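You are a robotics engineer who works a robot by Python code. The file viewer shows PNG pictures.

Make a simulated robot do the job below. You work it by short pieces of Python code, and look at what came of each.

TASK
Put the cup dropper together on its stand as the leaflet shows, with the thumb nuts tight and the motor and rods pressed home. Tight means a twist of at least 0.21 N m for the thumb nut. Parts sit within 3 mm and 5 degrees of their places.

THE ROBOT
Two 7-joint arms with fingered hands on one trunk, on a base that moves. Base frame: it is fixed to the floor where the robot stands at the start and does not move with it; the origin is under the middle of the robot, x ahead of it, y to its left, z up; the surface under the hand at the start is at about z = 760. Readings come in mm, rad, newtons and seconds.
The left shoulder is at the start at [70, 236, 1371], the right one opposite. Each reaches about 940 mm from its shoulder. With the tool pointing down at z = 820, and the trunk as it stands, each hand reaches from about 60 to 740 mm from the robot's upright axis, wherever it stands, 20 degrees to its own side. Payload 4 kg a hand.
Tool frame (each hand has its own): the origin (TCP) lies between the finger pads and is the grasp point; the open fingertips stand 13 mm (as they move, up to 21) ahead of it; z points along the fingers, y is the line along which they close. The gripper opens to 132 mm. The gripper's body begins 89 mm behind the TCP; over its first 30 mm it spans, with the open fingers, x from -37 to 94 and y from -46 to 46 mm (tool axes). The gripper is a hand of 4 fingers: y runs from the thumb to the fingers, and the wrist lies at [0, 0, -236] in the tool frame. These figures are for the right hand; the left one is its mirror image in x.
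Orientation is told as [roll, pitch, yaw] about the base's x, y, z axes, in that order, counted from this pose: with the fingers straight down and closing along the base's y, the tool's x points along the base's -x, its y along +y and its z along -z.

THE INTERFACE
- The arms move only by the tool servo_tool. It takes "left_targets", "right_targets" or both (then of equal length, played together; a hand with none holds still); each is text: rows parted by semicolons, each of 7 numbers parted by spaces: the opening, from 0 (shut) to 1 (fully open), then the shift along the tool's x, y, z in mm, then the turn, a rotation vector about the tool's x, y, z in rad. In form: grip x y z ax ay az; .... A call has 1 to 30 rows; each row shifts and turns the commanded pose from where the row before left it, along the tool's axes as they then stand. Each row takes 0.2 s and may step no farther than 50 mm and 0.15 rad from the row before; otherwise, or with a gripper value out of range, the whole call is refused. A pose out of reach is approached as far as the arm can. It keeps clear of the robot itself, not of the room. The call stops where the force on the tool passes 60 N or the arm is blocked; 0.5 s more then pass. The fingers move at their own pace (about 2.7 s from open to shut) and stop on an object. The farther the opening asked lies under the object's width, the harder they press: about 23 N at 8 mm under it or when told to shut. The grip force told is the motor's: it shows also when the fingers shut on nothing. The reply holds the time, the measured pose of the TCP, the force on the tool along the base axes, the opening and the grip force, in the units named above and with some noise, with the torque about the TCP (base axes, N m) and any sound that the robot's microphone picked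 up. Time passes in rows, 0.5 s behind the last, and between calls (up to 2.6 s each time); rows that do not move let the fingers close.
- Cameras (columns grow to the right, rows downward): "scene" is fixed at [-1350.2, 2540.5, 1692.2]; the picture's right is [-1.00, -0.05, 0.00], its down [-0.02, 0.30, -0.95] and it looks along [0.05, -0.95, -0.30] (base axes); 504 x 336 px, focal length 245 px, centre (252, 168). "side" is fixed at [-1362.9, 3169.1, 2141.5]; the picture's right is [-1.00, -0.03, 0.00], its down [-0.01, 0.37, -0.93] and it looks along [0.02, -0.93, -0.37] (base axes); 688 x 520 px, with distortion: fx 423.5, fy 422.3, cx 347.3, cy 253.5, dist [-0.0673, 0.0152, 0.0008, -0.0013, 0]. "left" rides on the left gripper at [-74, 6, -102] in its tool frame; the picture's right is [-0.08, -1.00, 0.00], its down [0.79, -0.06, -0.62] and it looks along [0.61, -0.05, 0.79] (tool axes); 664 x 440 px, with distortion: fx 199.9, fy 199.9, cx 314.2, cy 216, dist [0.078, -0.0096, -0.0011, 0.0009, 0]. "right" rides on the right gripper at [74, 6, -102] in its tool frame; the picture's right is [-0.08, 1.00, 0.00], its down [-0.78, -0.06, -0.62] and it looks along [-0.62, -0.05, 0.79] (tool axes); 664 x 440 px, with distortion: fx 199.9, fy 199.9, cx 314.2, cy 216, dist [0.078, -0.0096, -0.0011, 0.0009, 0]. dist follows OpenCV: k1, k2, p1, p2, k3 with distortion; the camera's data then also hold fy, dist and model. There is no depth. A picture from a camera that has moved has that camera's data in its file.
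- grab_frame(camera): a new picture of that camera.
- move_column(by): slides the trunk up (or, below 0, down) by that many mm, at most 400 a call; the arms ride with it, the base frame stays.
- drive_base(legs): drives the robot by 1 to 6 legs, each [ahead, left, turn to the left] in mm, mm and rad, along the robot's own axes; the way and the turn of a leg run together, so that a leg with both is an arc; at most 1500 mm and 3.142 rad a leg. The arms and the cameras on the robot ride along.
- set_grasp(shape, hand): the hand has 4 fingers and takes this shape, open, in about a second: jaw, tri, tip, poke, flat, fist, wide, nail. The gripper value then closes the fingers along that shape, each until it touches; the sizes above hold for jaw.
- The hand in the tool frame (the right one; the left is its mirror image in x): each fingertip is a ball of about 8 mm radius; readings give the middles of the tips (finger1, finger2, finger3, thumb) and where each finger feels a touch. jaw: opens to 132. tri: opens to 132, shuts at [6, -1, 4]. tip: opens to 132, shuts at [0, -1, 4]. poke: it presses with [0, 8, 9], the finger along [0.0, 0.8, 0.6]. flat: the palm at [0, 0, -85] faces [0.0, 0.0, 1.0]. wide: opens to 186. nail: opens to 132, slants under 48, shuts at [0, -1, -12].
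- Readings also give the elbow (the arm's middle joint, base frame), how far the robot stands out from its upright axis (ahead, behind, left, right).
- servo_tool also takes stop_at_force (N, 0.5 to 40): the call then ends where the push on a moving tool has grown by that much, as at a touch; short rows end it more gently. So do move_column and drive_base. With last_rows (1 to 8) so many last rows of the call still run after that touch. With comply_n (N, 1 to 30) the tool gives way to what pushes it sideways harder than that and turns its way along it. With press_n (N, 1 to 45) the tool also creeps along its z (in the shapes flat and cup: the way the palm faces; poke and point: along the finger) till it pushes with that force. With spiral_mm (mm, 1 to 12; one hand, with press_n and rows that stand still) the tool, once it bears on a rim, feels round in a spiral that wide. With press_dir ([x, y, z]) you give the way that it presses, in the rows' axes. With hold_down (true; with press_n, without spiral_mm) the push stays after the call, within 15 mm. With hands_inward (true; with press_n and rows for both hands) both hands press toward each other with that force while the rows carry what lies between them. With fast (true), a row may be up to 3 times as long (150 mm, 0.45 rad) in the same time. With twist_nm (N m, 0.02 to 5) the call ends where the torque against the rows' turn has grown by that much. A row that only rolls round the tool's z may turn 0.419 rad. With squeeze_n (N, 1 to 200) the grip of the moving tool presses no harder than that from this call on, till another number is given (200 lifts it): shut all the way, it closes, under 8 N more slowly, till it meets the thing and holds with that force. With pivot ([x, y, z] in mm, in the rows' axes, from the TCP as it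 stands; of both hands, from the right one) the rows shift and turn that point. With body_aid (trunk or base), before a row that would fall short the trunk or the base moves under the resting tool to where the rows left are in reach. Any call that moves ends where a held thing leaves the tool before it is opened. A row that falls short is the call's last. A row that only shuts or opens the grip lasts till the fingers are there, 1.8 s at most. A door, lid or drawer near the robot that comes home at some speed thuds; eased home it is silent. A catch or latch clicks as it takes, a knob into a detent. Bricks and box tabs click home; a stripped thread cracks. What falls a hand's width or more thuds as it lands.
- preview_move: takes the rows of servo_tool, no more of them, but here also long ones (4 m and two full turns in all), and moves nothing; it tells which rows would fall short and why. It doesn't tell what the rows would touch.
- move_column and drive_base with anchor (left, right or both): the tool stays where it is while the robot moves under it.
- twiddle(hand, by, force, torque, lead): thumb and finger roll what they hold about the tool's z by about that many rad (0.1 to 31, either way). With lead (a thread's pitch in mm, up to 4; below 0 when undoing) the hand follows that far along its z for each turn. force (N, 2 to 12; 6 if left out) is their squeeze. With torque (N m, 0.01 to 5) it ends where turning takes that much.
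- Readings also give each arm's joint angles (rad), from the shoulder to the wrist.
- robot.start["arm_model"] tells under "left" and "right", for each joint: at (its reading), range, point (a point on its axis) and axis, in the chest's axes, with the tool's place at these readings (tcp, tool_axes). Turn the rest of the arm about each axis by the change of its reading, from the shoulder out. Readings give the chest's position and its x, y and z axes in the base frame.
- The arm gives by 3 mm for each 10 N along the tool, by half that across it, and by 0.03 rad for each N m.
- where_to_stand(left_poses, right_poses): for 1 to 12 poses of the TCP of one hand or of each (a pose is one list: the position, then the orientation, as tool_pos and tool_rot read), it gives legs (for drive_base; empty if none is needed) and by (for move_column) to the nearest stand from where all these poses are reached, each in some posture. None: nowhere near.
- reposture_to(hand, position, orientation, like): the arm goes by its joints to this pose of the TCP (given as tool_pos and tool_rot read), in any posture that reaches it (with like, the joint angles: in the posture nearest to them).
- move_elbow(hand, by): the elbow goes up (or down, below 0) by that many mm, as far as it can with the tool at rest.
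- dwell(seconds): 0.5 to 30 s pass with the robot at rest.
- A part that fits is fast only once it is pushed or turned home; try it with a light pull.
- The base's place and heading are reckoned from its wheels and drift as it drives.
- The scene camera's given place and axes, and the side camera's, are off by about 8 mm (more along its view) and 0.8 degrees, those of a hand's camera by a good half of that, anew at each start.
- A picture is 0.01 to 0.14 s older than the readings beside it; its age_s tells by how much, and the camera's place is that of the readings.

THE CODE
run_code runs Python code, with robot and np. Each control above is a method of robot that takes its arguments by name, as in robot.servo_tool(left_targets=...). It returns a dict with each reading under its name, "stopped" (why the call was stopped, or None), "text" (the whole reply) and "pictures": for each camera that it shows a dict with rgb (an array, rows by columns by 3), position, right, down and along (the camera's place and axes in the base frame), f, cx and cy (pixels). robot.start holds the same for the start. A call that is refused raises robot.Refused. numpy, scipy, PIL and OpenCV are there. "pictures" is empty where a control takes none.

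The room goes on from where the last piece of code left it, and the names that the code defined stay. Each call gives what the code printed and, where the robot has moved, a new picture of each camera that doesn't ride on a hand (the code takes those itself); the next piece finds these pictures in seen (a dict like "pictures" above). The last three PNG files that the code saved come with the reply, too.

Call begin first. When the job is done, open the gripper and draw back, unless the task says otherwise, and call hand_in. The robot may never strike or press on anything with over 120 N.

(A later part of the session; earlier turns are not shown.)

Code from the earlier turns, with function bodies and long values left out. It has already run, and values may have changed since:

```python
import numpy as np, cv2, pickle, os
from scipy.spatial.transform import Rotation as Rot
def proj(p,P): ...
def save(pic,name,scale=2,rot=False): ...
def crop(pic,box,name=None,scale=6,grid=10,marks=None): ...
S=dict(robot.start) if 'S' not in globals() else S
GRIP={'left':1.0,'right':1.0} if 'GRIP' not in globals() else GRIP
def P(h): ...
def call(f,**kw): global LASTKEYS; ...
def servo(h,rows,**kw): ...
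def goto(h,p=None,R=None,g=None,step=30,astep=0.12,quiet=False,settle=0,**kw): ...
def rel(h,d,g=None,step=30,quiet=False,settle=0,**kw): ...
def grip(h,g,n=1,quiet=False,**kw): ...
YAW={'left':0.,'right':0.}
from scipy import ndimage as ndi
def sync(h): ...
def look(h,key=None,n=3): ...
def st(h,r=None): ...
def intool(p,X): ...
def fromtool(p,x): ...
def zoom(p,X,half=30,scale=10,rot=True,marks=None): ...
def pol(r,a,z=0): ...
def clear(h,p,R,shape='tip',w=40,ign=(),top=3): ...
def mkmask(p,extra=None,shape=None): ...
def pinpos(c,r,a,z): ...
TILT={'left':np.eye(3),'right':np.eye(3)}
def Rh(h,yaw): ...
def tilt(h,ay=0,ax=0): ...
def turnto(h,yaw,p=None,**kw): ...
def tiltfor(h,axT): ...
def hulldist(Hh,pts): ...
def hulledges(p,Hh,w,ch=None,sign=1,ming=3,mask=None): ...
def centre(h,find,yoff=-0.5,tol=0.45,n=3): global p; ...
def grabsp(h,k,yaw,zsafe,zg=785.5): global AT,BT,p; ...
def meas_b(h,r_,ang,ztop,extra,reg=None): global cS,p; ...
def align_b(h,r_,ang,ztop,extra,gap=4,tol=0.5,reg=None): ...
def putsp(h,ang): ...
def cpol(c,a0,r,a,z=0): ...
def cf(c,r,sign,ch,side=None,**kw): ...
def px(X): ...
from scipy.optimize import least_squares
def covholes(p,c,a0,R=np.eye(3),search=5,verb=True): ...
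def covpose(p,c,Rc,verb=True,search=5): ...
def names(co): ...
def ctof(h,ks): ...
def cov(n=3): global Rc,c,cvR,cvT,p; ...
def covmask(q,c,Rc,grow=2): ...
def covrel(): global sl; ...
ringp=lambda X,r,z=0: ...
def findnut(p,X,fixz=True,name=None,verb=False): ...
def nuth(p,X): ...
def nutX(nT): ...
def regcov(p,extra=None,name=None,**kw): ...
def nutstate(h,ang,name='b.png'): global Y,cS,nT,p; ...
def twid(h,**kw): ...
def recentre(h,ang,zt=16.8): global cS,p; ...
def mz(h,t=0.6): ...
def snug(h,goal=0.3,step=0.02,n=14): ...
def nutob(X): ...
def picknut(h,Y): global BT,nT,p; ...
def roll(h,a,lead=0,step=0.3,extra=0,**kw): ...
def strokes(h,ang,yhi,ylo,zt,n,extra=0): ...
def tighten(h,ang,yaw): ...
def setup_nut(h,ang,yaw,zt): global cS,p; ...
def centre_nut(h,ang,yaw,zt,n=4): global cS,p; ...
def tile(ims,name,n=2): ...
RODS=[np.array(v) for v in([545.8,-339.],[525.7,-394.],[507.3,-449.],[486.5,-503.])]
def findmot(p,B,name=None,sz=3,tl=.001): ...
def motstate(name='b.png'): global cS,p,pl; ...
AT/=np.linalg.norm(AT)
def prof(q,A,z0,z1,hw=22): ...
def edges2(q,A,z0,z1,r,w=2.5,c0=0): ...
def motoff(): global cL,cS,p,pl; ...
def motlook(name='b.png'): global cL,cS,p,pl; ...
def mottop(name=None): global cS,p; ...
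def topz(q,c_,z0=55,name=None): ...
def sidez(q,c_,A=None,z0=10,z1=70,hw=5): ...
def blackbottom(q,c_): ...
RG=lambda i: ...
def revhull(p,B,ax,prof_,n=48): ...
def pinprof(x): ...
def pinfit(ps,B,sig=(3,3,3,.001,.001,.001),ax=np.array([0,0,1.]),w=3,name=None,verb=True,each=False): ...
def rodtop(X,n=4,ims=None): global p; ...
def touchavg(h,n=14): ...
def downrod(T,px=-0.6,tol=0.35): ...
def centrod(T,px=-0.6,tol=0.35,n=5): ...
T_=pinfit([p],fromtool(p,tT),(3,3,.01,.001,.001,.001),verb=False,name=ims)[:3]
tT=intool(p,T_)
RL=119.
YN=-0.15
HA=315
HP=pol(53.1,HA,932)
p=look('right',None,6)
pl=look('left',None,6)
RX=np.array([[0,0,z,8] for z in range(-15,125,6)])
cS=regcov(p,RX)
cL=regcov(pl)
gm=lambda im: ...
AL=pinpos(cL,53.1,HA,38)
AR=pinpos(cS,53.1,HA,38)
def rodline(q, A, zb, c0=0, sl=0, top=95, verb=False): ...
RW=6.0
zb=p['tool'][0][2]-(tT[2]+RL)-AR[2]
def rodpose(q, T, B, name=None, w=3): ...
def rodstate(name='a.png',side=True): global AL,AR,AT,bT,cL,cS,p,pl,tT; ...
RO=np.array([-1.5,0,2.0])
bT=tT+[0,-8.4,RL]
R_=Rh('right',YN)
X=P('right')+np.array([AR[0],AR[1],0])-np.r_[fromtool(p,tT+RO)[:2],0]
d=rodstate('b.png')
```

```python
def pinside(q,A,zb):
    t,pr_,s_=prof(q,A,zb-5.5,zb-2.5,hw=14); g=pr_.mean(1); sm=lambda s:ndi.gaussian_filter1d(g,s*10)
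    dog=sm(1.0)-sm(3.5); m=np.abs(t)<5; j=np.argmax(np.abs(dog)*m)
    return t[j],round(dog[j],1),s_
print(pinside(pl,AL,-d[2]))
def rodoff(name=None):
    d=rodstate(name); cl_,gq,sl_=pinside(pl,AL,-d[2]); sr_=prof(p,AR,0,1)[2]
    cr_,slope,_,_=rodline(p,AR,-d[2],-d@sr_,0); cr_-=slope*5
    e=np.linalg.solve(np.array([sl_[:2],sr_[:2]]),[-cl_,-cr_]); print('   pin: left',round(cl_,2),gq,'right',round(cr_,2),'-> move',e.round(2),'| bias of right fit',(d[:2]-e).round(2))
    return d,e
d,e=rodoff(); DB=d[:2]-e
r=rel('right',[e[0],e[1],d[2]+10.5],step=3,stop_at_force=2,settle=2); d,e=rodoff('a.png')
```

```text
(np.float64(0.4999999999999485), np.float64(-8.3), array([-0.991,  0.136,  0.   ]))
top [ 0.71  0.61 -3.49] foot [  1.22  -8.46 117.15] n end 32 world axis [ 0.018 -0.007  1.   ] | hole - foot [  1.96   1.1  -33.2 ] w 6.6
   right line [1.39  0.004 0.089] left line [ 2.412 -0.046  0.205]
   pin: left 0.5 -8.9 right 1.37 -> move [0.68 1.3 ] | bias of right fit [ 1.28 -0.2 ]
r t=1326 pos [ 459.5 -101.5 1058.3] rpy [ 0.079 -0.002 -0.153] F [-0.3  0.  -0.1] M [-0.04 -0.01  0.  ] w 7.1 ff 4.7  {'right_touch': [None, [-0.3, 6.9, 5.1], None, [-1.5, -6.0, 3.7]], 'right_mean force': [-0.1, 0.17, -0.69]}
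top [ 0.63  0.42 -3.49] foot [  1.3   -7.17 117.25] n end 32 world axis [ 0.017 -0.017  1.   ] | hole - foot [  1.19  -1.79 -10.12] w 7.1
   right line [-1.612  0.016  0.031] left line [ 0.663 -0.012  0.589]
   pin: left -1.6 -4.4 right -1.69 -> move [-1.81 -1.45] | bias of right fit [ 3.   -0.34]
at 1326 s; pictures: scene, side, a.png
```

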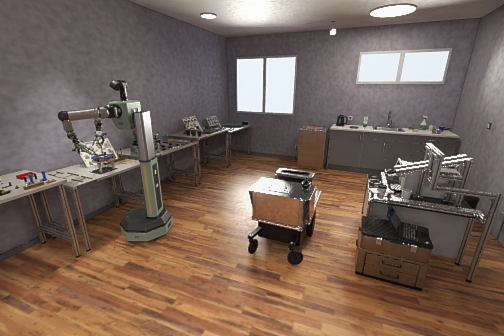

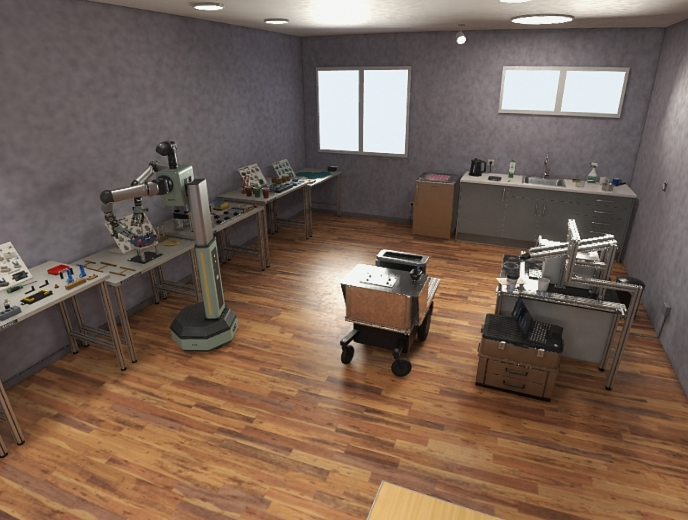

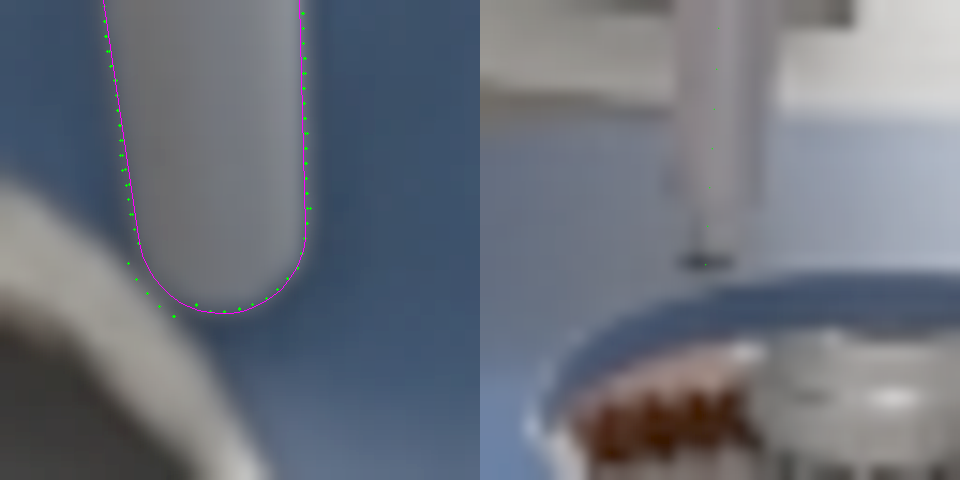

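```python
import inspect
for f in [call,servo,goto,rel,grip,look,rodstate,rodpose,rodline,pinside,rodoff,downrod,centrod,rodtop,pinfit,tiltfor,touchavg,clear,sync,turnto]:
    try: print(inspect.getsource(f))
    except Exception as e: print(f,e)
print(P('right'),P('left'),HA,tT,bT,DB,TILT,YAW,GRIP)
```

```text
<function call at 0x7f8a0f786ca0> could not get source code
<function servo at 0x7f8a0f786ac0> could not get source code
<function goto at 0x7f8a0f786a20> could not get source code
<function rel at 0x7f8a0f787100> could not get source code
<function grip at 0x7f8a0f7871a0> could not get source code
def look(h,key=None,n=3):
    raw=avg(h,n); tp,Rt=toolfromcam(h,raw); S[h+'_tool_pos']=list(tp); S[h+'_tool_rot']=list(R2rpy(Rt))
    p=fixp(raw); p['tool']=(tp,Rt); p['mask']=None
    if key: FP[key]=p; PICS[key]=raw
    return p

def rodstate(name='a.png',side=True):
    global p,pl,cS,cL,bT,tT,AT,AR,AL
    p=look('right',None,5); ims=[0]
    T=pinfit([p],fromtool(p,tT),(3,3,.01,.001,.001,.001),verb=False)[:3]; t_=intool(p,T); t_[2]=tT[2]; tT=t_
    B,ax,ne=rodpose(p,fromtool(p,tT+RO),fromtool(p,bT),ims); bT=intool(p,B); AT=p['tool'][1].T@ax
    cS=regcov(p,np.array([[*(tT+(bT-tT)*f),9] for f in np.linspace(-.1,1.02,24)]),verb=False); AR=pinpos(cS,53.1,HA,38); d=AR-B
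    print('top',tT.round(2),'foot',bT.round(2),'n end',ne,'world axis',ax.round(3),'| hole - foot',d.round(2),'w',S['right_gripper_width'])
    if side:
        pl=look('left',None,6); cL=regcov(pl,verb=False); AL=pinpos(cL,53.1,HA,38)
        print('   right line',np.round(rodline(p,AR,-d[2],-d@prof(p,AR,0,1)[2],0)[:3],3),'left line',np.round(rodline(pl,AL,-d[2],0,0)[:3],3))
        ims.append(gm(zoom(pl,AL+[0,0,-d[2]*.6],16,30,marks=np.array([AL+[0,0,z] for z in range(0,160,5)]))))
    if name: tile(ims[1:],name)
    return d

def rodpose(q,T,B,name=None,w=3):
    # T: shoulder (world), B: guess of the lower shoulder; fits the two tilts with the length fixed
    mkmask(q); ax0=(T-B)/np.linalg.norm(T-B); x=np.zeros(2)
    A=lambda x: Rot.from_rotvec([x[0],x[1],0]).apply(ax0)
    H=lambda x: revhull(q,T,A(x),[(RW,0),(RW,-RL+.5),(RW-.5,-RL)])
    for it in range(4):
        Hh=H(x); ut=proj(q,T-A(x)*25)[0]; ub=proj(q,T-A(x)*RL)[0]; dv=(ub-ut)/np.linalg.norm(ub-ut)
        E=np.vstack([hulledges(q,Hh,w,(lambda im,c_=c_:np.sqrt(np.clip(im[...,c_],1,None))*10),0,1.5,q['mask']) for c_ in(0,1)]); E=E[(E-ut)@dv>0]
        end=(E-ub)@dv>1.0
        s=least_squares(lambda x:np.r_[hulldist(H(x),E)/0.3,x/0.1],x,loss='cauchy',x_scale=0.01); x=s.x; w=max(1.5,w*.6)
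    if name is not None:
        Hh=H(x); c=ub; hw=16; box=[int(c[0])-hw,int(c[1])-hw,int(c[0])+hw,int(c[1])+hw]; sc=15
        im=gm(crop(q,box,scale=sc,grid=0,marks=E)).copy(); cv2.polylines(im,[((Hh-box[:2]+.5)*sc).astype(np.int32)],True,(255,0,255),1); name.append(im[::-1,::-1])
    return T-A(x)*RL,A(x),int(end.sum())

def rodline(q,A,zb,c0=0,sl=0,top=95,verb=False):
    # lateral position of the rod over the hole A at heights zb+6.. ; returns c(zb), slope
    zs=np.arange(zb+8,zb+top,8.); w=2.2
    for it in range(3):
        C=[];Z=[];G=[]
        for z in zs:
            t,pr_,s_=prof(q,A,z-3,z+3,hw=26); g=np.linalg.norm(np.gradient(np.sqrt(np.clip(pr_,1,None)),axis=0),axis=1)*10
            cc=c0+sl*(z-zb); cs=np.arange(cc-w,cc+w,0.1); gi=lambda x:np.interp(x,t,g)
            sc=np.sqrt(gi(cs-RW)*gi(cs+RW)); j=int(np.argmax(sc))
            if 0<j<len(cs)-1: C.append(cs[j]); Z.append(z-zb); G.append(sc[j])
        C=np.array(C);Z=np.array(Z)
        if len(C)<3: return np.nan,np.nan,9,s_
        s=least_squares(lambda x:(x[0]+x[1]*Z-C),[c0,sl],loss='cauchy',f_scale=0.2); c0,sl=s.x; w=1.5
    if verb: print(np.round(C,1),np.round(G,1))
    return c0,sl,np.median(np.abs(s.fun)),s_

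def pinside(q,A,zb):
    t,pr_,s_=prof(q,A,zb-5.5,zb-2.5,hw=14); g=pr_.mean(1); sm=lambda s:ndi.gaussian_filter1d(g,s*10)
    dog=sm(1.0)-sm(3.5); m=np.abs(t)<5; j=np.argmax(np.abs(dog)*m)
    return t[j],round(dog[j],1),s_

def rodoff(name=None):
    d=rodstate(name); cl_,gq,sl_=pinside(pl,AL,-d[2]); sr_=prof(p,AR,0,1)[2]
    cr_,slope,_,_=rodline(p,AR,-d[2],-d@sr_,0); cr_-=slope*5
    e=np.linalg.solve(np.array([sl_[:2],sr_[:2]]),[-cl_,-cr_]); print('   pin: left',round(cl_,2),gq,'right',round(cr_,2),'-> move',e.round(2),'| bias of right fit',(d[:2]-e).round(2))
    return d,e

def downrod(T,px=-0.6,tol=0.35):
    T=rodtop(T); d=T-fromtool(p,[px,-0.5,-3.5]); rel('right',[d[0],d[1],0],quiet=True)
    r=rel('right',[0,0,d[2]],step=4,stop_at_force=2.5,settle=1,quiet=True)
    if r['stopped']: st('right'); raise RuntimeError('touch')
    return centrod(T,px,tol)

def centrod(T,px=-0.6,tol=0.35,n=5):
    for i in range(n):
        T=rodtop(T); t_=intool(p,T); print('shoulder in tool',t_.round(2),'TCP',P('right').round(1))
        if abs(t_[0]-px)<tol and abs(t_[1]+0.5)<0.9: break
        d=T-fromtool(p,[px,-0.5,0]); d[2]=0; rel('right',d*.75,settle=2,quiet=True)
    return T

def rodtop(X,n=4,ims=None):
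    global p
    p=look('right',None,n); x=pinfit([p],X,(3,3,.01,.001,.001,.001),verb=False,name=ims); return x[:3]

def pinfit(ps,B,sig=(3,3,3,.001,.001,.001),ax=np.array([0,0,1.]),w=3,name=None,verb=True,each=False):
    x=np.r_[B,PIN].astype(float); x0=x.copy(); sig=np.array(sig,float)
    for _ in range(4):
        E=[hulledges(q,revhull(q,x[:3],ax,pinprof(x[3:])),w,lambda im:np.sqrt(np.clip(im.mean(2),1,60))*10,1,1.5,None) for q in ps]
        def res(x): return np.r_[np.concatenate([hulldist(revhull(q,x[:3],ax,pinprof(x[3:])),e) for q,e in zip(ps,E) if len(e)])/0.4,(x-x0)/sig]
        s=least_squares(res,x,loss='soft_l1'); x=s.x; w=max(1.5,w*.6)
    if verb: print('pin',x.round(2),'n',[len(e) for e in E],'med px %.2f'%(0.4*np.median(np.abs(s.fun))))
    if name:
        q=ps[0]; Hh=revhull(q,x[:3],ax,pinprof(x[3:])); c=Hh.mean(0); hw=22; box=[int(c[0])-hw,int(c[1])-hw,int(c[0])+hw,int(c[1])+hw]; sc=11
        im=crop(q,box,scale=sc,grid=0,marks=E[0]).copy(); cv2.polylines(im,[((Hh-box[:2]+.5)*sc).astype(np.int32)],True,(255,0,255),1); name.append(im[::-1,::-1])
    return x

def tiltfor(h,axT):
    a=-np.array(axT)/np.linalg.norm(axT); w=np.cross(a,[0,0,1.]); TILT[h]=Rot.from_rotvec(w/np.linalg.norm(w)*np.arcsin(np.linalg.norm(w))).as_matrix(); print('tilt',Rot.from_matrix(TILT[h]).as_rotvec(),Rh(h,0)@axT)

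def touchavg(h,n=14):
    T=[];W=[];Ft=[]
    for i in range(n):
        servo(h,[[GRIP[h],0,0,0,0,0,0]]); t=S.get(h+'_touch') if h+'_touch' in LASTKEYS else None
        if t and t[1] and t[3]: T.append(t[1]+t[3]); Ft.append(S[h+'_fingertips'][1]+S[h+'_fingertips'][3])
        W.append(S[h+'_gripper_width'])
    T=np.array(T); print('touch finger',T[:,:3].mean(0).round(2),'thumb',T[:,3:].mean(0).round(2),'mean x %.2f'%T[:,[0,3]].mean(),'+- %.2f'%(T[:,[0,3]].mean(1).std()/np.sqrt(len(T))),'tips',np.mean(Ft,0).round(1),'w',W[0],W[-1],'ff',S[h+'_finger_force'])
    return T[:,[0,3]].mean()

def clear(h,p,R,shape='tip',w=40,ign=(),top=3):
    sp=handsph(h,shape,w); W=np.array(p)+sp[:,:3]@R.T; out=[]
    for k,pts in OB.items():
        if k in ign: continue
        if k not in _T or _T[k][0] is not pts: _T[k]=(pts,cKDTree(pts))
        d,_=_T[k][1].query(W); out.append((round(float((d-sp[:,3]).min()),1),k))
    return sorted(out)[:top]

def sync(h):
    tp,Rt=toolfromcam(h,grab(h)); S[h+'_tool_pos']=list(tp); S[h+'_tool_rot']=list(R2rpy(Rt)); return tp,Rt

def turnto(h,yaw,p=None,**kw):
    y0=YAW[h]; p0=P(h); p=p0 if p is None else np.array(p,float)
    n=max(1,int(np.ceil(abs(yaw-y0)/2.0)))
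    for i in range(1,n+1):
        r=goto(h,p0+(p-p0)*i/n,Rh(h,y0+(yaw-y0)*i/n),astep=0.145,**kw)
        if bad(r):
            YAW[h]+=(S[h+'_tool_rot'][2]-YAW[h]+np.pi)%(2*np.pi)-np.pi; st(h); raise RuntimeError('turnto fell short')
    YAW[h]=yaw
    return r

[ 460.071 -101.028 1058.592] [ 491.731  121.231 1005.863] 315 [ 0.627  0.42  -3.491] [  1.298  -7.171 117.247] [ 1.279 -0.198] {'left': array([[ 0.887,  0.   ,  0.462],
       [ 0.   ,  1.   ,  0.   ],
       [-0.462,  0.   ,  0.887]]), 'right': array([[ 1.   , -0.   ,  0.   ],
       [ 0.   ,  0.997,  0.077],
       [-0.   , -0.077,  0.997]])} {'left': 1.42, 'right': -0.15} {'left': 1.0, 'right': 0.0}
at 1326 s; pictures: none, as the robot has not moved
```

```python
d=rodstate(None); e=d[:2]-DB; print(e)
rel('right',[e[0]*.85,e[1]*.85,0],settle=2,quiet=True); st('right')
d=rodstate('a.png'); print(d[:2]-DB)
```

```text
top [ 0.62  0.41 -3.49] foot [  1.32  -7.16 117.25] n end 32 world axis [ 0.017 -0.017  1.   ] | hole - foot [  1.21  -1.8  -10.11] w 7.1
   right line [-1.558  0.015  0.01 ] left line [ 1.222 -0.026  0.345]
[-0.072 -1.607]
r t=1327 pos [ 460.6 -102.  1058.5] rpy [ 0.079 -0.002 -0.153] F [-0.6  0.1 -1.7] M [-0.01  0.04  0.02] w 7.1 ff 4.9  {'right_touch': [None, [-0.1, 5.7, 5.0], None, [-1.7, -6.2, 4.6]], 'right_mean force': [-0.03, 0.24, -0.51]}
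top [ 0.64  0.41 -3.49] foot [  1.15  -7.2  117.25] n end 32 world axis [ 0.015 -0.018  1.   ] | hole - foot [  0.71   0.05 -10.28] w 7.1
   right line [0.123 0.017 0.041] left line [-0.565  0.022  0.185]
[-0.565  0.252]
at 1327 s; pictures: scene, side, a.png
```

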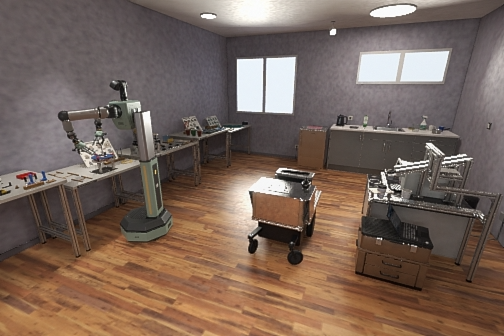

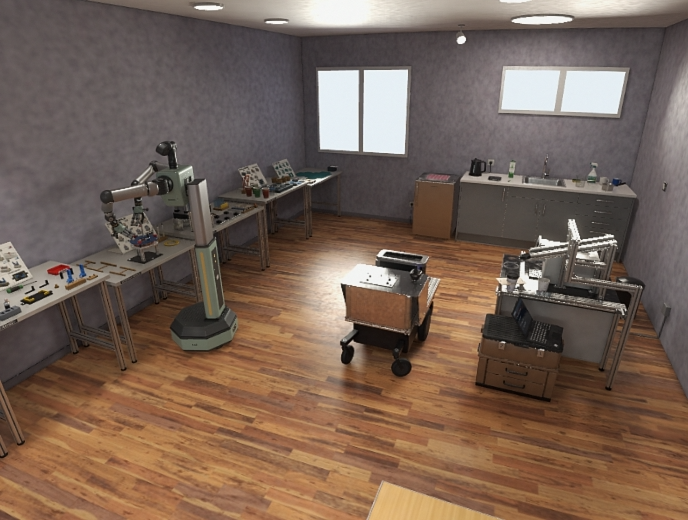

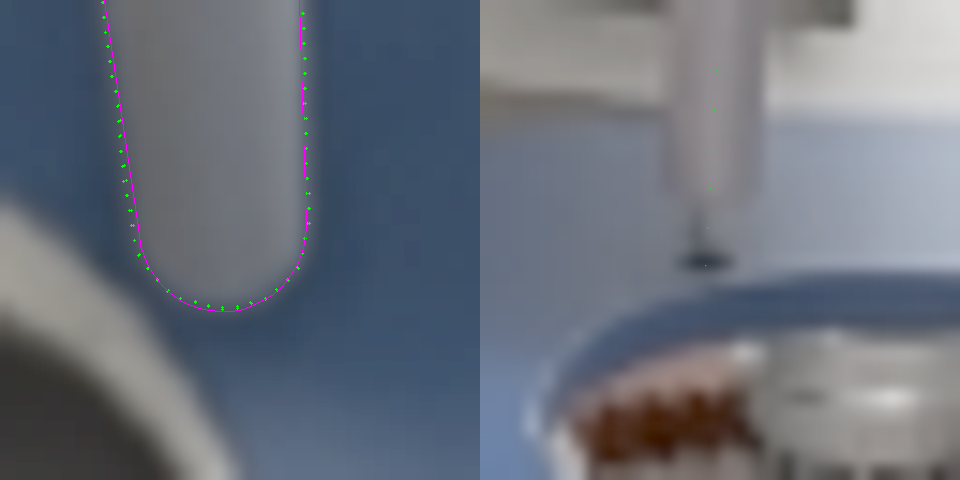

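```python
r=rel('right',[0,0,-5],step=1.25,stop_at_force=1.5,settle=2); print(r['stopped'],r.get('heard'))
d=rodstate('a.png'); print(d[:2]-DB)
```

```text
r t=1328 pos [ 460.  -102.8 1052.4] rpy [ 0.079 -0.002 -0.153] F [ 0.7  0.4 -1. ] M [-0.01 -0.01 -0.03] w 5.8 ff 5.2  {'right_touch': [None, [-0.6, 5.8, 3.5], None, [0.4, -6.9, 2.8]], 'right_mean force': [0.16, -0.16, -0.5]}
None None
top [ 3.41 -0.41 -3.49] foot [  1.78  -8.19 117.25] n end 32 world axis [-0.002 -0.014  1.   ] | hole - foot [ 1.26  0.57 -5.29] w 5.8
   right line [0.595 0.019 0.01 ] left line [-0.117 -0.02   0.098]
[-0.015  0.766]
at 1328 s; pictures: scene, side, a.png
```

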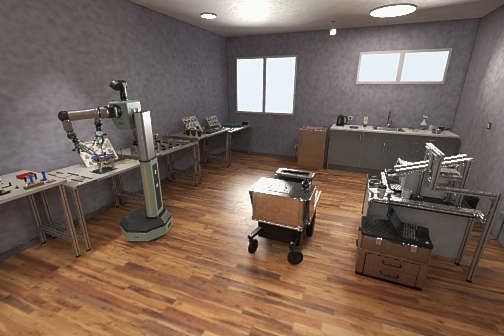

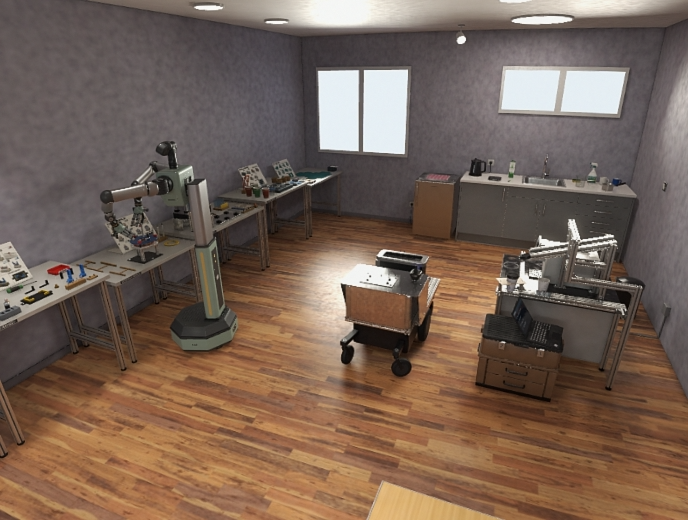

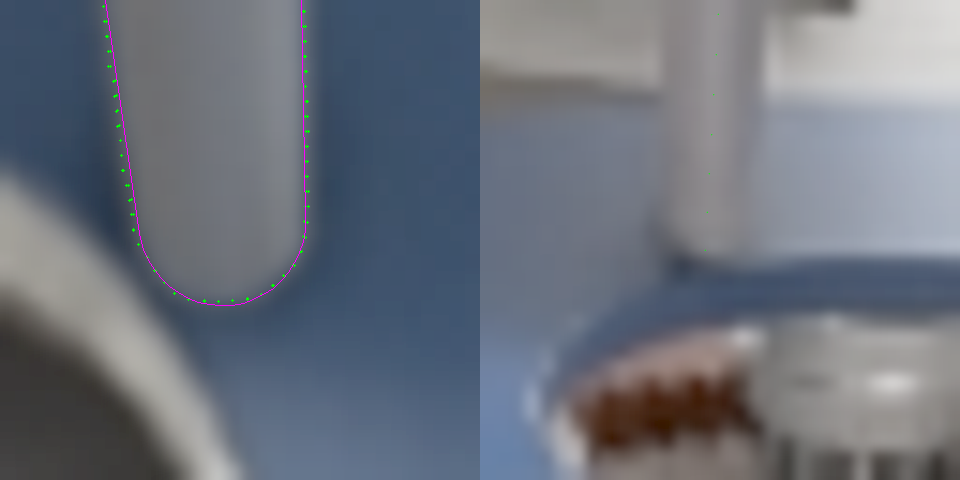

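```python
print(robot.dwell(seconds=0.5)['text'])
p=look('right',None,5); pl=look('left',None,6)
ims=[gm(zoom(p,fromtool(p,[0,0,0]),40,12))[::-1,::-1], gm(zoom(pl,AL+[0,0,10],24,20,marks=np.array([AL+[0,0,z] for z in range(0,160,5)]))), gm(zoom(pl,AL+[0,0,115],30,16,marks=np.array([AL+[0,0,z] for z in range(0,160,5)])))]
tile(ims,'a.png'); save(gm(pl['rgb']),'b.png') if False else None
```

```text
t: 1328.9
left_tool_pos: [491.2, 120.4, 1005.9]
left_tool_rot: [0.0, 0.48, 1.42]
left_wrist_force: [-0.9, -0.5, -1.5]
left_mean force: [-0.19, -0.14, 0.07]
left_moment: [0.01, 0.02, 0.01]
left_gripper_width: 131.8
left_finger_force: 0.0
left_shape: tip
left_fingertips: [[-22.7, 102.5, -12.2], [-0.4, 73.5, 4.7], [22.6, 101.0, -11.1], [-0.2, -75.6, 4.4]]
left_joint angles: [1.562, 0.733, -2.08, 1.754, -0.705, 0.22, -0.712]
left_elbow: [345.1, 448.8, 1428.2]
right_tool_pos: [460.0, -102.9, 1052.4]
right_tool_rot: [0.079, -0.002, -0.153]
right_wrist_force: [0.1, -0.9, -0.7]
right_mean force: [-0.14, 0.33, -0.55]
right_moment: [0.0, -0.02, 0.04]
right_gripper_width: 4.3
right_finger_force: 4.8
right_shape: tip
right_fingertips: [[23.8, 85.8, 0.7], [0.2, 7.8, 4.3], [-23.1, 89.4, -2.0], [0.4, -10.9, 3.6]]
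right_touch: [-, [0.0, 5.4, 3.2], -, [0.0, -6.3, 3.5]]
right_joint angles: [1.709, 0.518, -2.014, 1.97, -1.1, -0.037, 1.581]
right_elbow: [393.8, -380.7, 1476.8]
trunk travel left (down, up): [-926.0, 14.0]
robot x, y, heading: [4.9, -1.2, 0.009]
stands out: [578.0, 288.0, 530.0, 458.0]
chest position: [7.8, -1.1, 1448.4]
chest axes: [[0.9999, 0.0102, -0.0039], [-0.0102, 0.9999, -0.0004], [0.0039, 0.0004, 1.0]]
at 1329 s; pictures: scene, side, a.png
```

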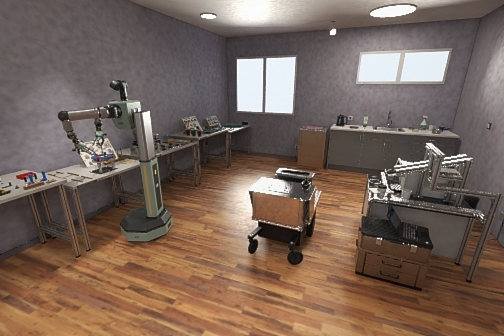

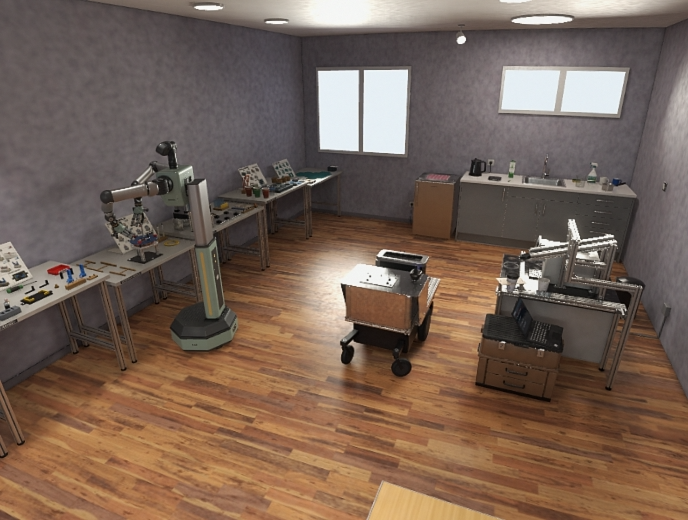

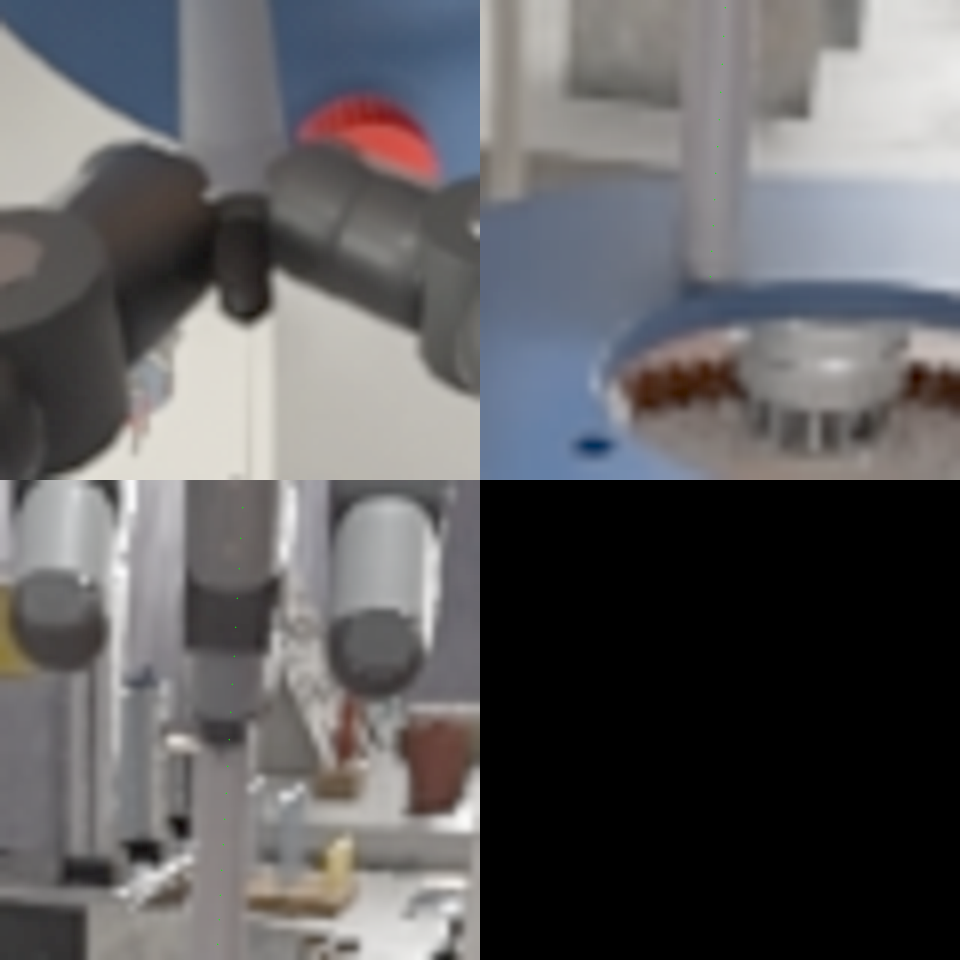

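```python
r=rel('right',[0,0,-4],step=1,stop_at_force=3,settle=3); print(r['stopped'],r.get('heard'))
p=look('right',None,5); pl=look('left',None,6); cL=regcov(pl,verb=False); AL=pinpos(cL,53.1,HA,38)
ims=[gm(zoom(p,fromtool(p,[0,0,0]),40,12))[::-1,::-1], gm(zoom(pl,AL+[0,0,5],16,15,marks=np.array([AL+[0,0,z] for z in range(0,160,5)])))]
tile(ims,'a.png')
```

```text
r t=1330 pos [ 459.8 -102.1 1052.4] rpy [ 0.081 -0.002 -0.153] F [0.7 1.5 0.5] M [-0.01 -0.01 -0.01] w 4.0 ff 5.4 | STOP: stopped in row 5 (right hand): the force on the tool changed by as much as was asked; the commanded pose now l {'heard': 'snap', 'right_touch': [None, [-0.6, 5.0, 4.6], None, [-0.1, -5.7, 2.8]]}
stopped in row 5 (right hand): the force on the tool changed by as much as was asked; the commanded pose now lies on the row's line, as far along as the tool got snap
at 1330 s; pictures: scene, side, a.png
```

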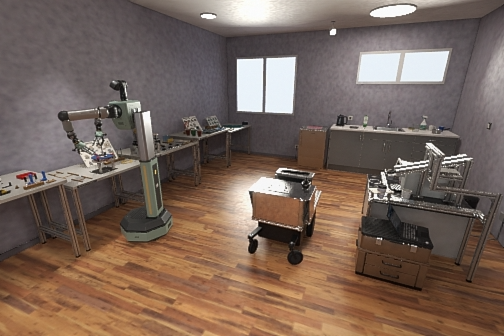

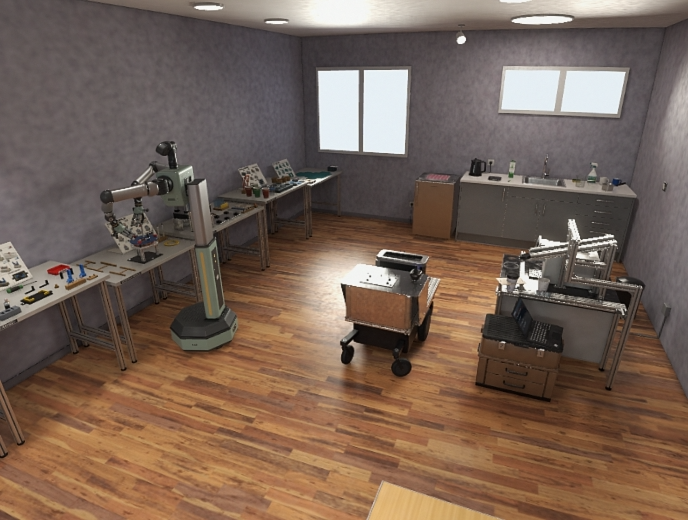

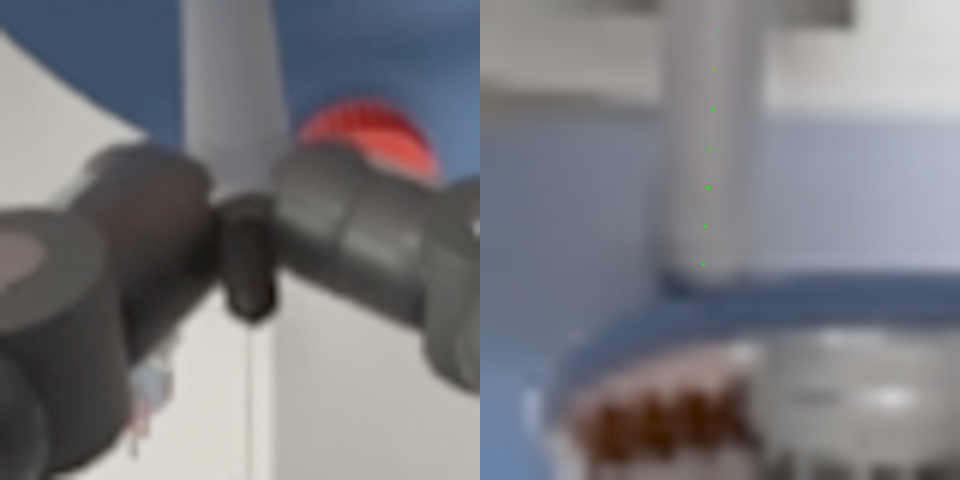

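```python
r=rel('right',[0,0,-5],step=1,stop_at_force=10,settle=3); print(r['stopped'],r.get('heard'))
st('right'); z0=P('right')[2]
grip('right',26/132,2); 
goto('right',[P('right')[0],P('right')[1],1045],Rh('right',YAW['right']),step=3,stop_at_force=3,settle=1)
T_=rodtop(fromtool(look('right'),[0.8,0,-4])); print('shoulder in tool',intool(p,T_),T_)
ims=[];x=pinfit([p],T_,(3,3,3,.001,.001,.001),name=ims); tile(ims,'a.png')
```

```text
r t=1332 pos [ 460.6 -101.2 1048.2] rpy [ 0.081 -0.002 -0.154] F [0.8 1.1 5.1] M [0.02 0.   0.02] w 3.8 ff 5.2  {'right_touch': [None, [0.5, 5.6, 5.1], None, [-0.8, -5.2, 3.6]], 'right_mean force': [-0.48, 0.96, 4.88]}
None None
r t=1332 pos [ 460.6 -101.2 1048.2] rpy [ 0.081 -0.002 -0.154] F [0.8 1.1 5.1] M [0.02 0.   0.02] w 3.8 ff 5.2  {'right_touch': [None, [0.5, 5.6, 5.1], None, [-0.8, -5.2, 3.6]], 'right_mean force': [-0.48, 0.96, 4.88]}
r t=1335 pos [ 461.2 -103.3 1049.1] rpy [ 0.079 -0.002 -0.153] F [ 0.2  0.3 -0.2] M [0.01 0.01 0.02] w 25.5 ff 0.1  {'right_mean force': [-0.11, 0.51, 0.42]}
r t=1336 pos [ 460.  -103.2 1044.3] rpy [ 0.079 -0.002 -0.153] F [-0.1 -0.1 -0.5] M [ 0.    0.03 -0.02] w 25.5 ff 0.1  
shoulder in tool [-0.727 -0.046 -4.006] [ 460.245 -103.723 1048.169]
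pin [ 460.12 -103.74 1048.45    2.4     9.     12.8 ] n [18] med px 0.34
Traceback (most recent call last):
  File "code197", line 6, in <module>
    ims=[];x=pinfit([p],T_,(3,3,3,.001,.001,.001),name=ims); tile(ims,'a.png')
                                                             ~~~~^^^^^^^^^^^^^
  File "code163", line 5, in tile
    Image.fromarray(np.vstack([np.hstack(ims[i:i+n]) for i in range(0,len(ims),n)])).save(name)
                    ~~~~~~~~~^^^^^^^^^^^^^^^^^^^^^^^^^^^^^^^^^^^^^^^^^^^^^^^^^^^^^^
ValueError: need at least one array to concatenate
at 1336 s; pictures: scene, side
```

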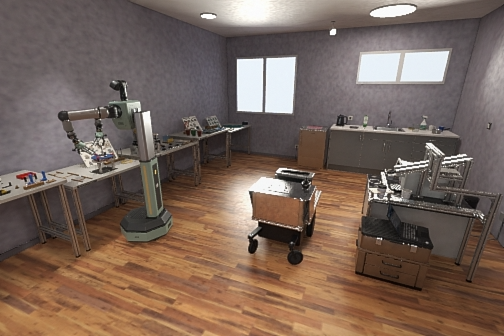

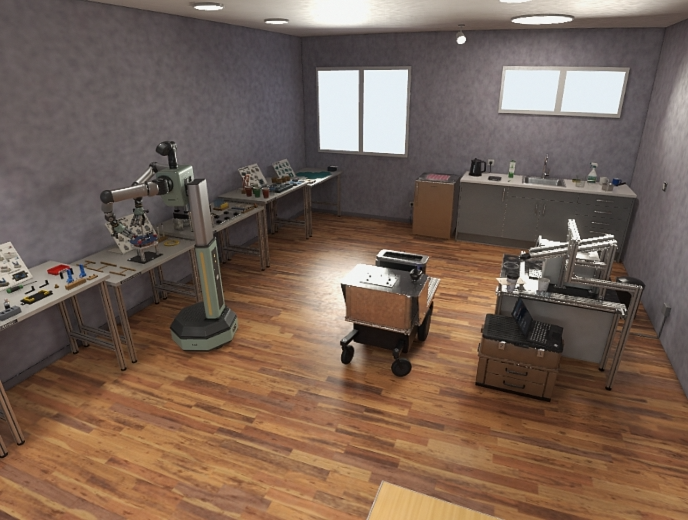

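```python
p=look('right',None,5); cS=regcov(p,np.array([[0,0,z,9] for z in np.linspace(-20,115,28)]),verb=False); A_=pinpos(cS,53.1,HA,38); print(A_,intool(p,A_+[0,0,RL]))
T_=rodtop(A_+[0,0,RL]); print(T_,intool(p,T_))
ims=[0];x=pinfit([p],T_,(3,3,.01,.001,.001,.001),name=ims); tile(ims[1:]+[gm(zoom(p,fromtool(p,[0,0,0]),40,6))[::-1,::-1]],'a.png')
```

```text
[ 459.611 -100.713  931.466] [ 0.364  3.005 -6.066]
[ 461.488 -101.108 1050.467] [-1.551  2.903 -6.077]
pin [ 461.49 -101.11 1050.47    2.4     9.     12.8 ] n [46] med px 0.30
at 1336 s; pictures: a.png
```

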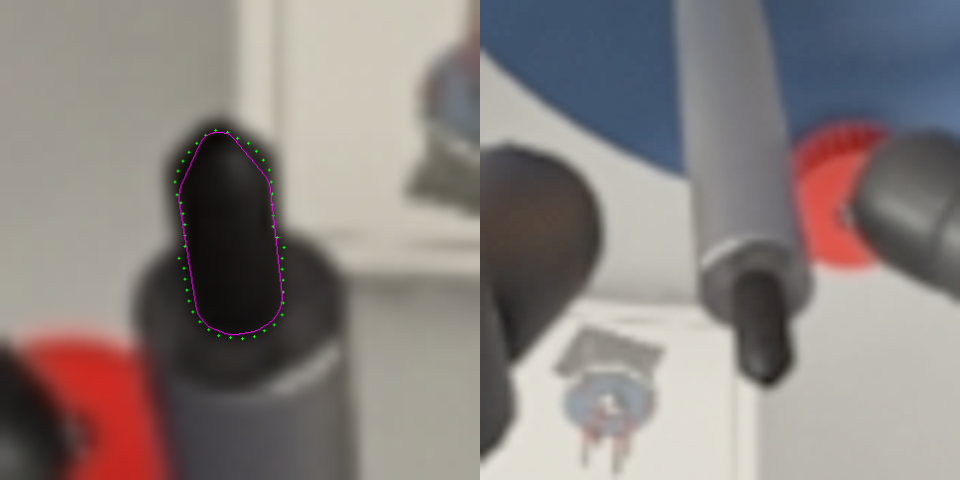

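```python
T_=T_+[0,0,1]; T_=centrod(T_,0.7,0.5,3)
grip('right',0,3,squeeze_n=6); touchavg('right',4)
r=rel('right',[0,0,4],step=0.8,stop_at_force=3,settle=3); print(r['stopped'],r.get('heard'))
r=robot.dwell(seconds=0.6); print(r['right_mean force'],r['right_tool_pos'])
```

```text
shoulder in tool [-0.72  2.95 -7.08] TCP [ 459.6 -103.3 1044.2]
shoulder in tool [ 2.16  0.55 -8.43] TCP [ 462.3 -100.8 1043. ]
shoulder in tool [ 1.07  0.13 -9.38] TCP [ 461.7 -100.4 1042.1]
r t=1339 pos [ 461.7 -100.4 1042.6] rpy [ 0.079 -0.002 -0.153] F [ 0.  -0.1  0.4] M [ 0.04  0.01 -0.01] w 5.4 ff 5.5  {'heard': 'pop', 'right_touch': [None, [-0.2, 5.7, 4.2], None, [-0.4, -5.2, 3.9]], 'right_mean force': [-0.1, -0.16, 0.35]}
touch finger [-0.35  6.18  3.78] thumb [-0.08 -4.82  3.15] mean x -0.21 +- 0.17 tips [  0.2   9.1   3.7  -0.2 -11.    3.3] w 5.5 5.5 ff 6.3
r t=1342 pos [ 460.1  -98.7 1045.6] rpy [ 0.079 -0.002 -0.153] F [ 0.6 -0.8  0. ] M [0.   0.   0.07] w 5.7 ff 5.7  {'right_touch': [None, [0.6, 6.5, 4.1], None, [-0.7, -5.1, 4.0]], 'right_mean force': [-0.36, -0.14, 0.38]}
None None
[0.05, -0.04, 0.11] [460.1, -98.7, 1045.5]
at 1343 s; pictures: scene, side
```

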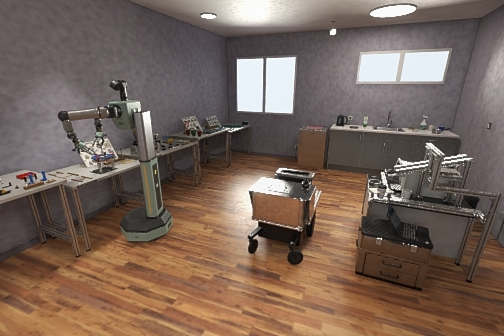

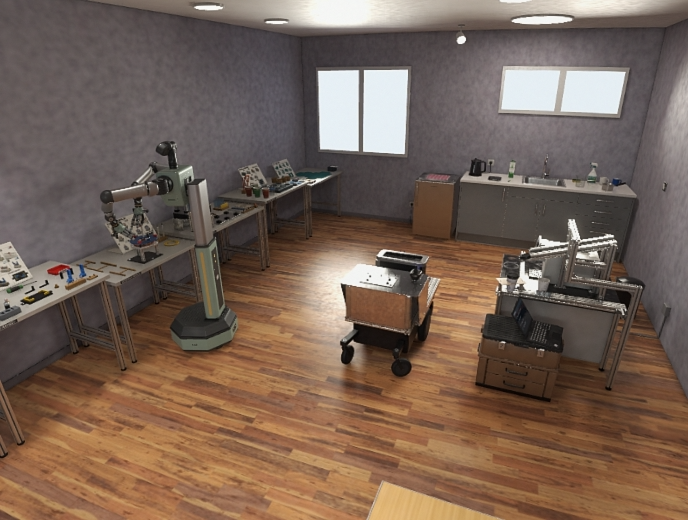

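```python
rel('right',[0.8,-1.2,0],settle=1,quiet=True)
r=rel('right',[0,0,-8],step=1,stop_at_force=4,settle=3); print(r['stopped'],r.get('heard'))
r=robot.dwell(seconds=0.6); print(r['right_mean force'],r['right_tool_pos'],r.get('heard'))
pl=look('left',None,6); cL=regcov(pl,verb=False); AL=pinpos(cL,53.1,HA,38)
print(np.round(rodline(pl,AL,0,0,0)[:3],3))
p=look('right',None,5); cS=regcov(p,np.array([[0,0,z,9] for z in np.linspace(-20,115,28)]),verb=False); AR=pinpos(cS,53.1,HA,38); print(np.round(rodline(p,AR,0,0,0)[:3],3))
tile([gm(zoom(p,fromtool(p,[0,0,0]),40,6))[::-1,::-1], gm(zoom(pl,AL+[0,0,5],16,15,marks=np.array([AL+[0,0,z] for z in range(0,160,5)])))],'a.png')
```

```text
r t=1345 pos [ 462.  -100.2 1046.4] rpy [ 0.081 -0.002 -0.153] F [0.1 0.2 1.9] M [-0.02  0.   -0.01] w 6.4 ff 6.0 | STOP: stopped in row 4 (right hand): the force on the tool changed by as much as was asked; the commanded pose now l {'right_touch': [None, [0.0, 6.1, 3.8], None, [0.0, -5.1, 3.4]]}
stopped in row 4 (right hand): the force on the tool changed by as much as was asked; the commanded pose now lies on the row's line, as far along as the tool got None
[0.12, -0.12, 1.66] [460.9, -100.6, 1045.9] None
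[-1.421  0.024  0.412]
[-0.064 -0.001  0.014]
at 1346 s; pictures: scene, side, a.png
```

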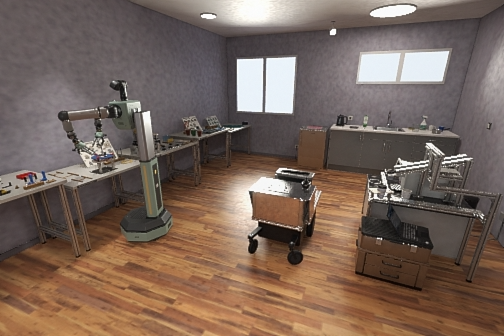

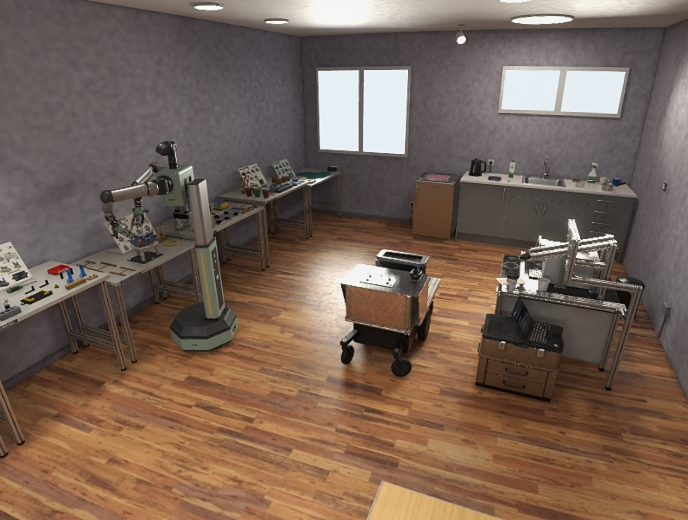

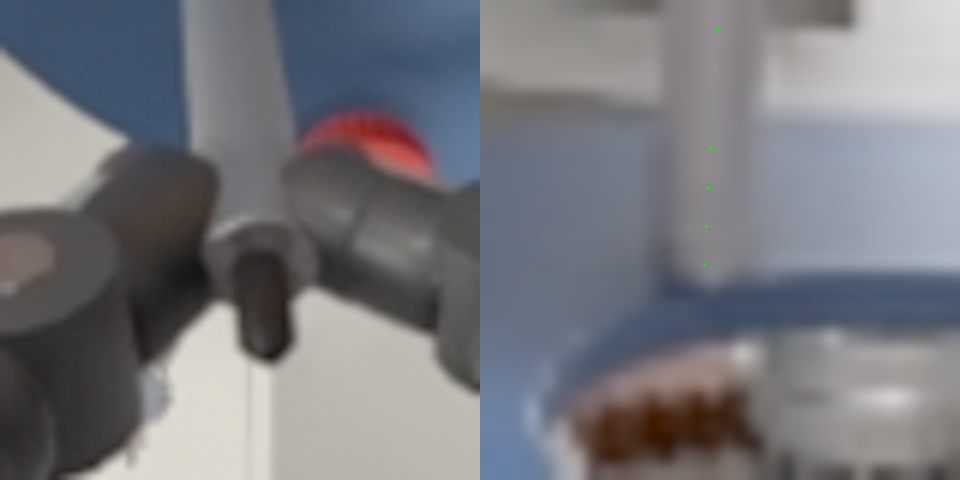

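```python
def pushlog(h,dz,n,fmax=8):
    for i in range(n):
        r=rel(h,[0,0,dz],settle=2,quiet=True); f=r.get(h+'_mean force',r[h+'_wrist_force'])
        print(i,np.round(r[h+'_tool_pos'],1),f,'w',r[h+'_gripper_width'],r.get('heard'),r['stopped'])
        if abs(f[2])>fmax or r.get('heard'): break
    return r
r=pushlog('right',-1,8)
```

```text
0 [ 461.  -100.5 1045.9] [0.43, 0.18, 1.9] w 6.4 None None
1 [ 461.2 -100.9 1045.6] [-0.08, 0.16, 4.29] w 6.4 None None
2 [ 462.  -101.  1043.6] [0.08, -0.18, 2.11] w 6.4 None None
3 [ 460.7 -100.3 1042.8] [0.23, -0.1, 2.28] w 6.4 None None
4 [ 461.2  -99.8 1041.8] [-0.1, -0.2, 2.07] w 6.4 None None
5 [ 461.9 -100.5 1040.3] [-0.11, 0.17, 2.66] w 6.4 None None
6 [ 462.2 -101.7 1039.2] [0.01, 0.02, 2.04] w 6.4 None None
7 [ 463.7 -100.6 1039.4] [0.05, -0.03, 2.53] w 6.4 None None
at 1351 s; pictures: scene, side
```

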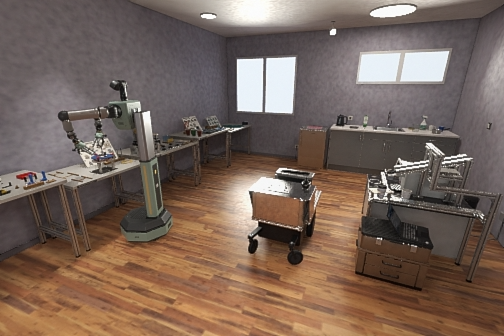

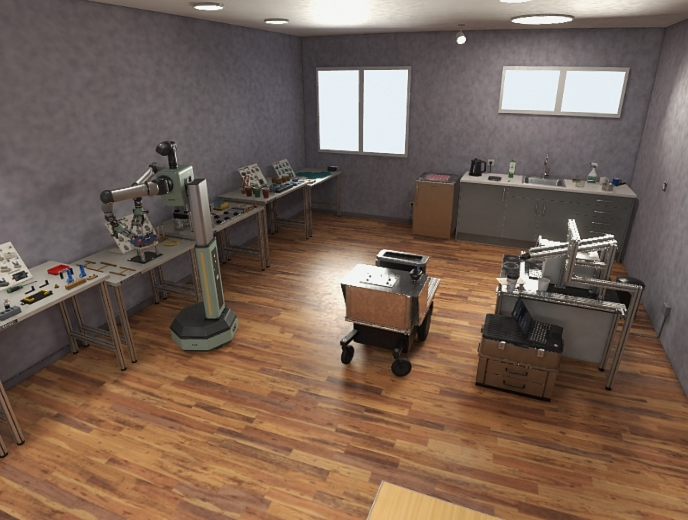

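```python
r=grip('right',0,3,squeeze_n=14); print(r.get('heard'))
r=pushlog('right',-1,8,9)
```

```text
r t=1352 pos [ 463.7 -100.7 1039.3] rpy [ 0.079 -0.002 -0.153] F [-0.3  0.1  2.7] M [0.01 0.05 0.04] w 4.9 ff 13.6  {'right_touch': [None, [0.6, 6.5, 4.4], None, [0.8, -4.8, 2.7]], 'right_mean force': [-0.22, 0.16, 2.53]}
None
0 [ 463.9 -100.3 1038.9] [0.16, -0.02, 3.39] w 5.0 None None
1 [ 462.7 -101.2 1038.5] [0.03, -0.32, 4.33] w 5.6 None None
2 [ 462.8 -100.9 1038.3] [0.02, 0.13, 6.6] w 5.6 None None
3 [ 462.4 -101.1 1038.1] [-0.2, -0.6, 8.88] w 5.6 None None
4 [ 462.1 -100.5 1037.1] [-0.81, -0.06, 11.27] w 5.6 None None
at 1356 s; pictures: scene, side
```

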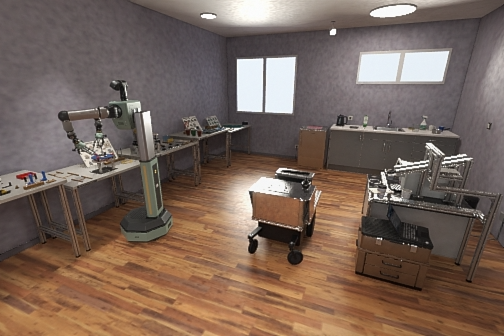

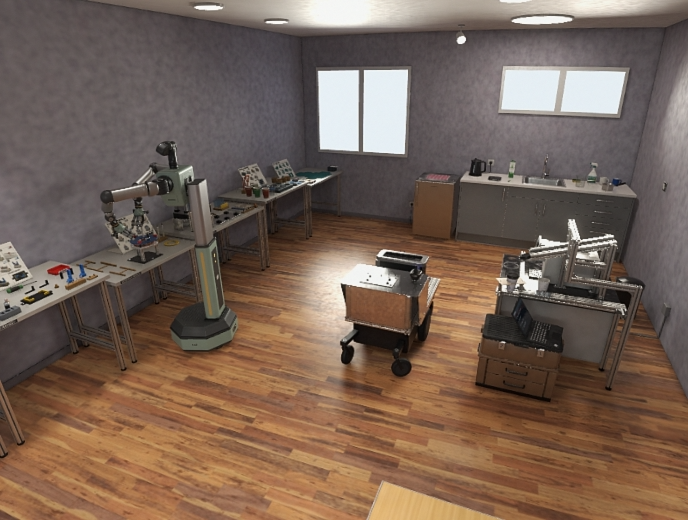

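```python
def pulllog(h,dz,n,fmax=3):
    for i in range(n):
        r=rel(h,[0,0,dz],settle=2,quiet=True); f=r.get(h+'_mean force',r[h+'_wrist_force'])
        print(i,np.round(r[h+'_tool_pos'],1),f,'w',r[h+'_gripper_width'],r.get('heard'),r['stopped'])
        if f[2]<-fmax or r.get('heard'): break
    return r
r=pulllog('right',1,8,2.0)
pl=look('left',None,6); cL=regcov(pl,verb=False); AL=pinpos(cL,53.1,HA,38); p=look('right',None,3)
tile([gm(zoom(p,fromtool(p,[0,0,0]),40,6))[::-1,::-1], gm(zoom(pl,AL+[0,0,5],16,15,marks=np.array([AL+[0,0,z] for z in range(0,160,5)])))],'a.png')
```

```text
0 [ 461.9 -100.6 1037.2] [-0.07, -0.39, 9.49] w 5.6 None None
1 [ 462.5 -100.8 1037.5] [-0.57, 0.27, 7.46] w 5.6 None None
2 [ 461.6 -100.8 1038. ] [-0.15, -0.12, 4.82] w 5.6 None None
3 [ 461.3 -101.2 1038.1] [0.06, 0.23, 3.59] w 5.2 None None
4 [ 461.2 -102.3 1038.4] [-0.33, 0.07, 2.41] w 5.1 None None
5 [ 461.3 -101.9 1038.7] [0.1, -0.21, 0.11] w 5.1 None None
6 [ 462.  -100.5 1039.6] [0.1, 0.45, -0.18] w 4.7 None None
7 [ 462.3 -100.2 1039.8] [0.49, -0.04, -0.56] w 4.7 None None
at 1362 s; pictures: scene, side, a.png
```

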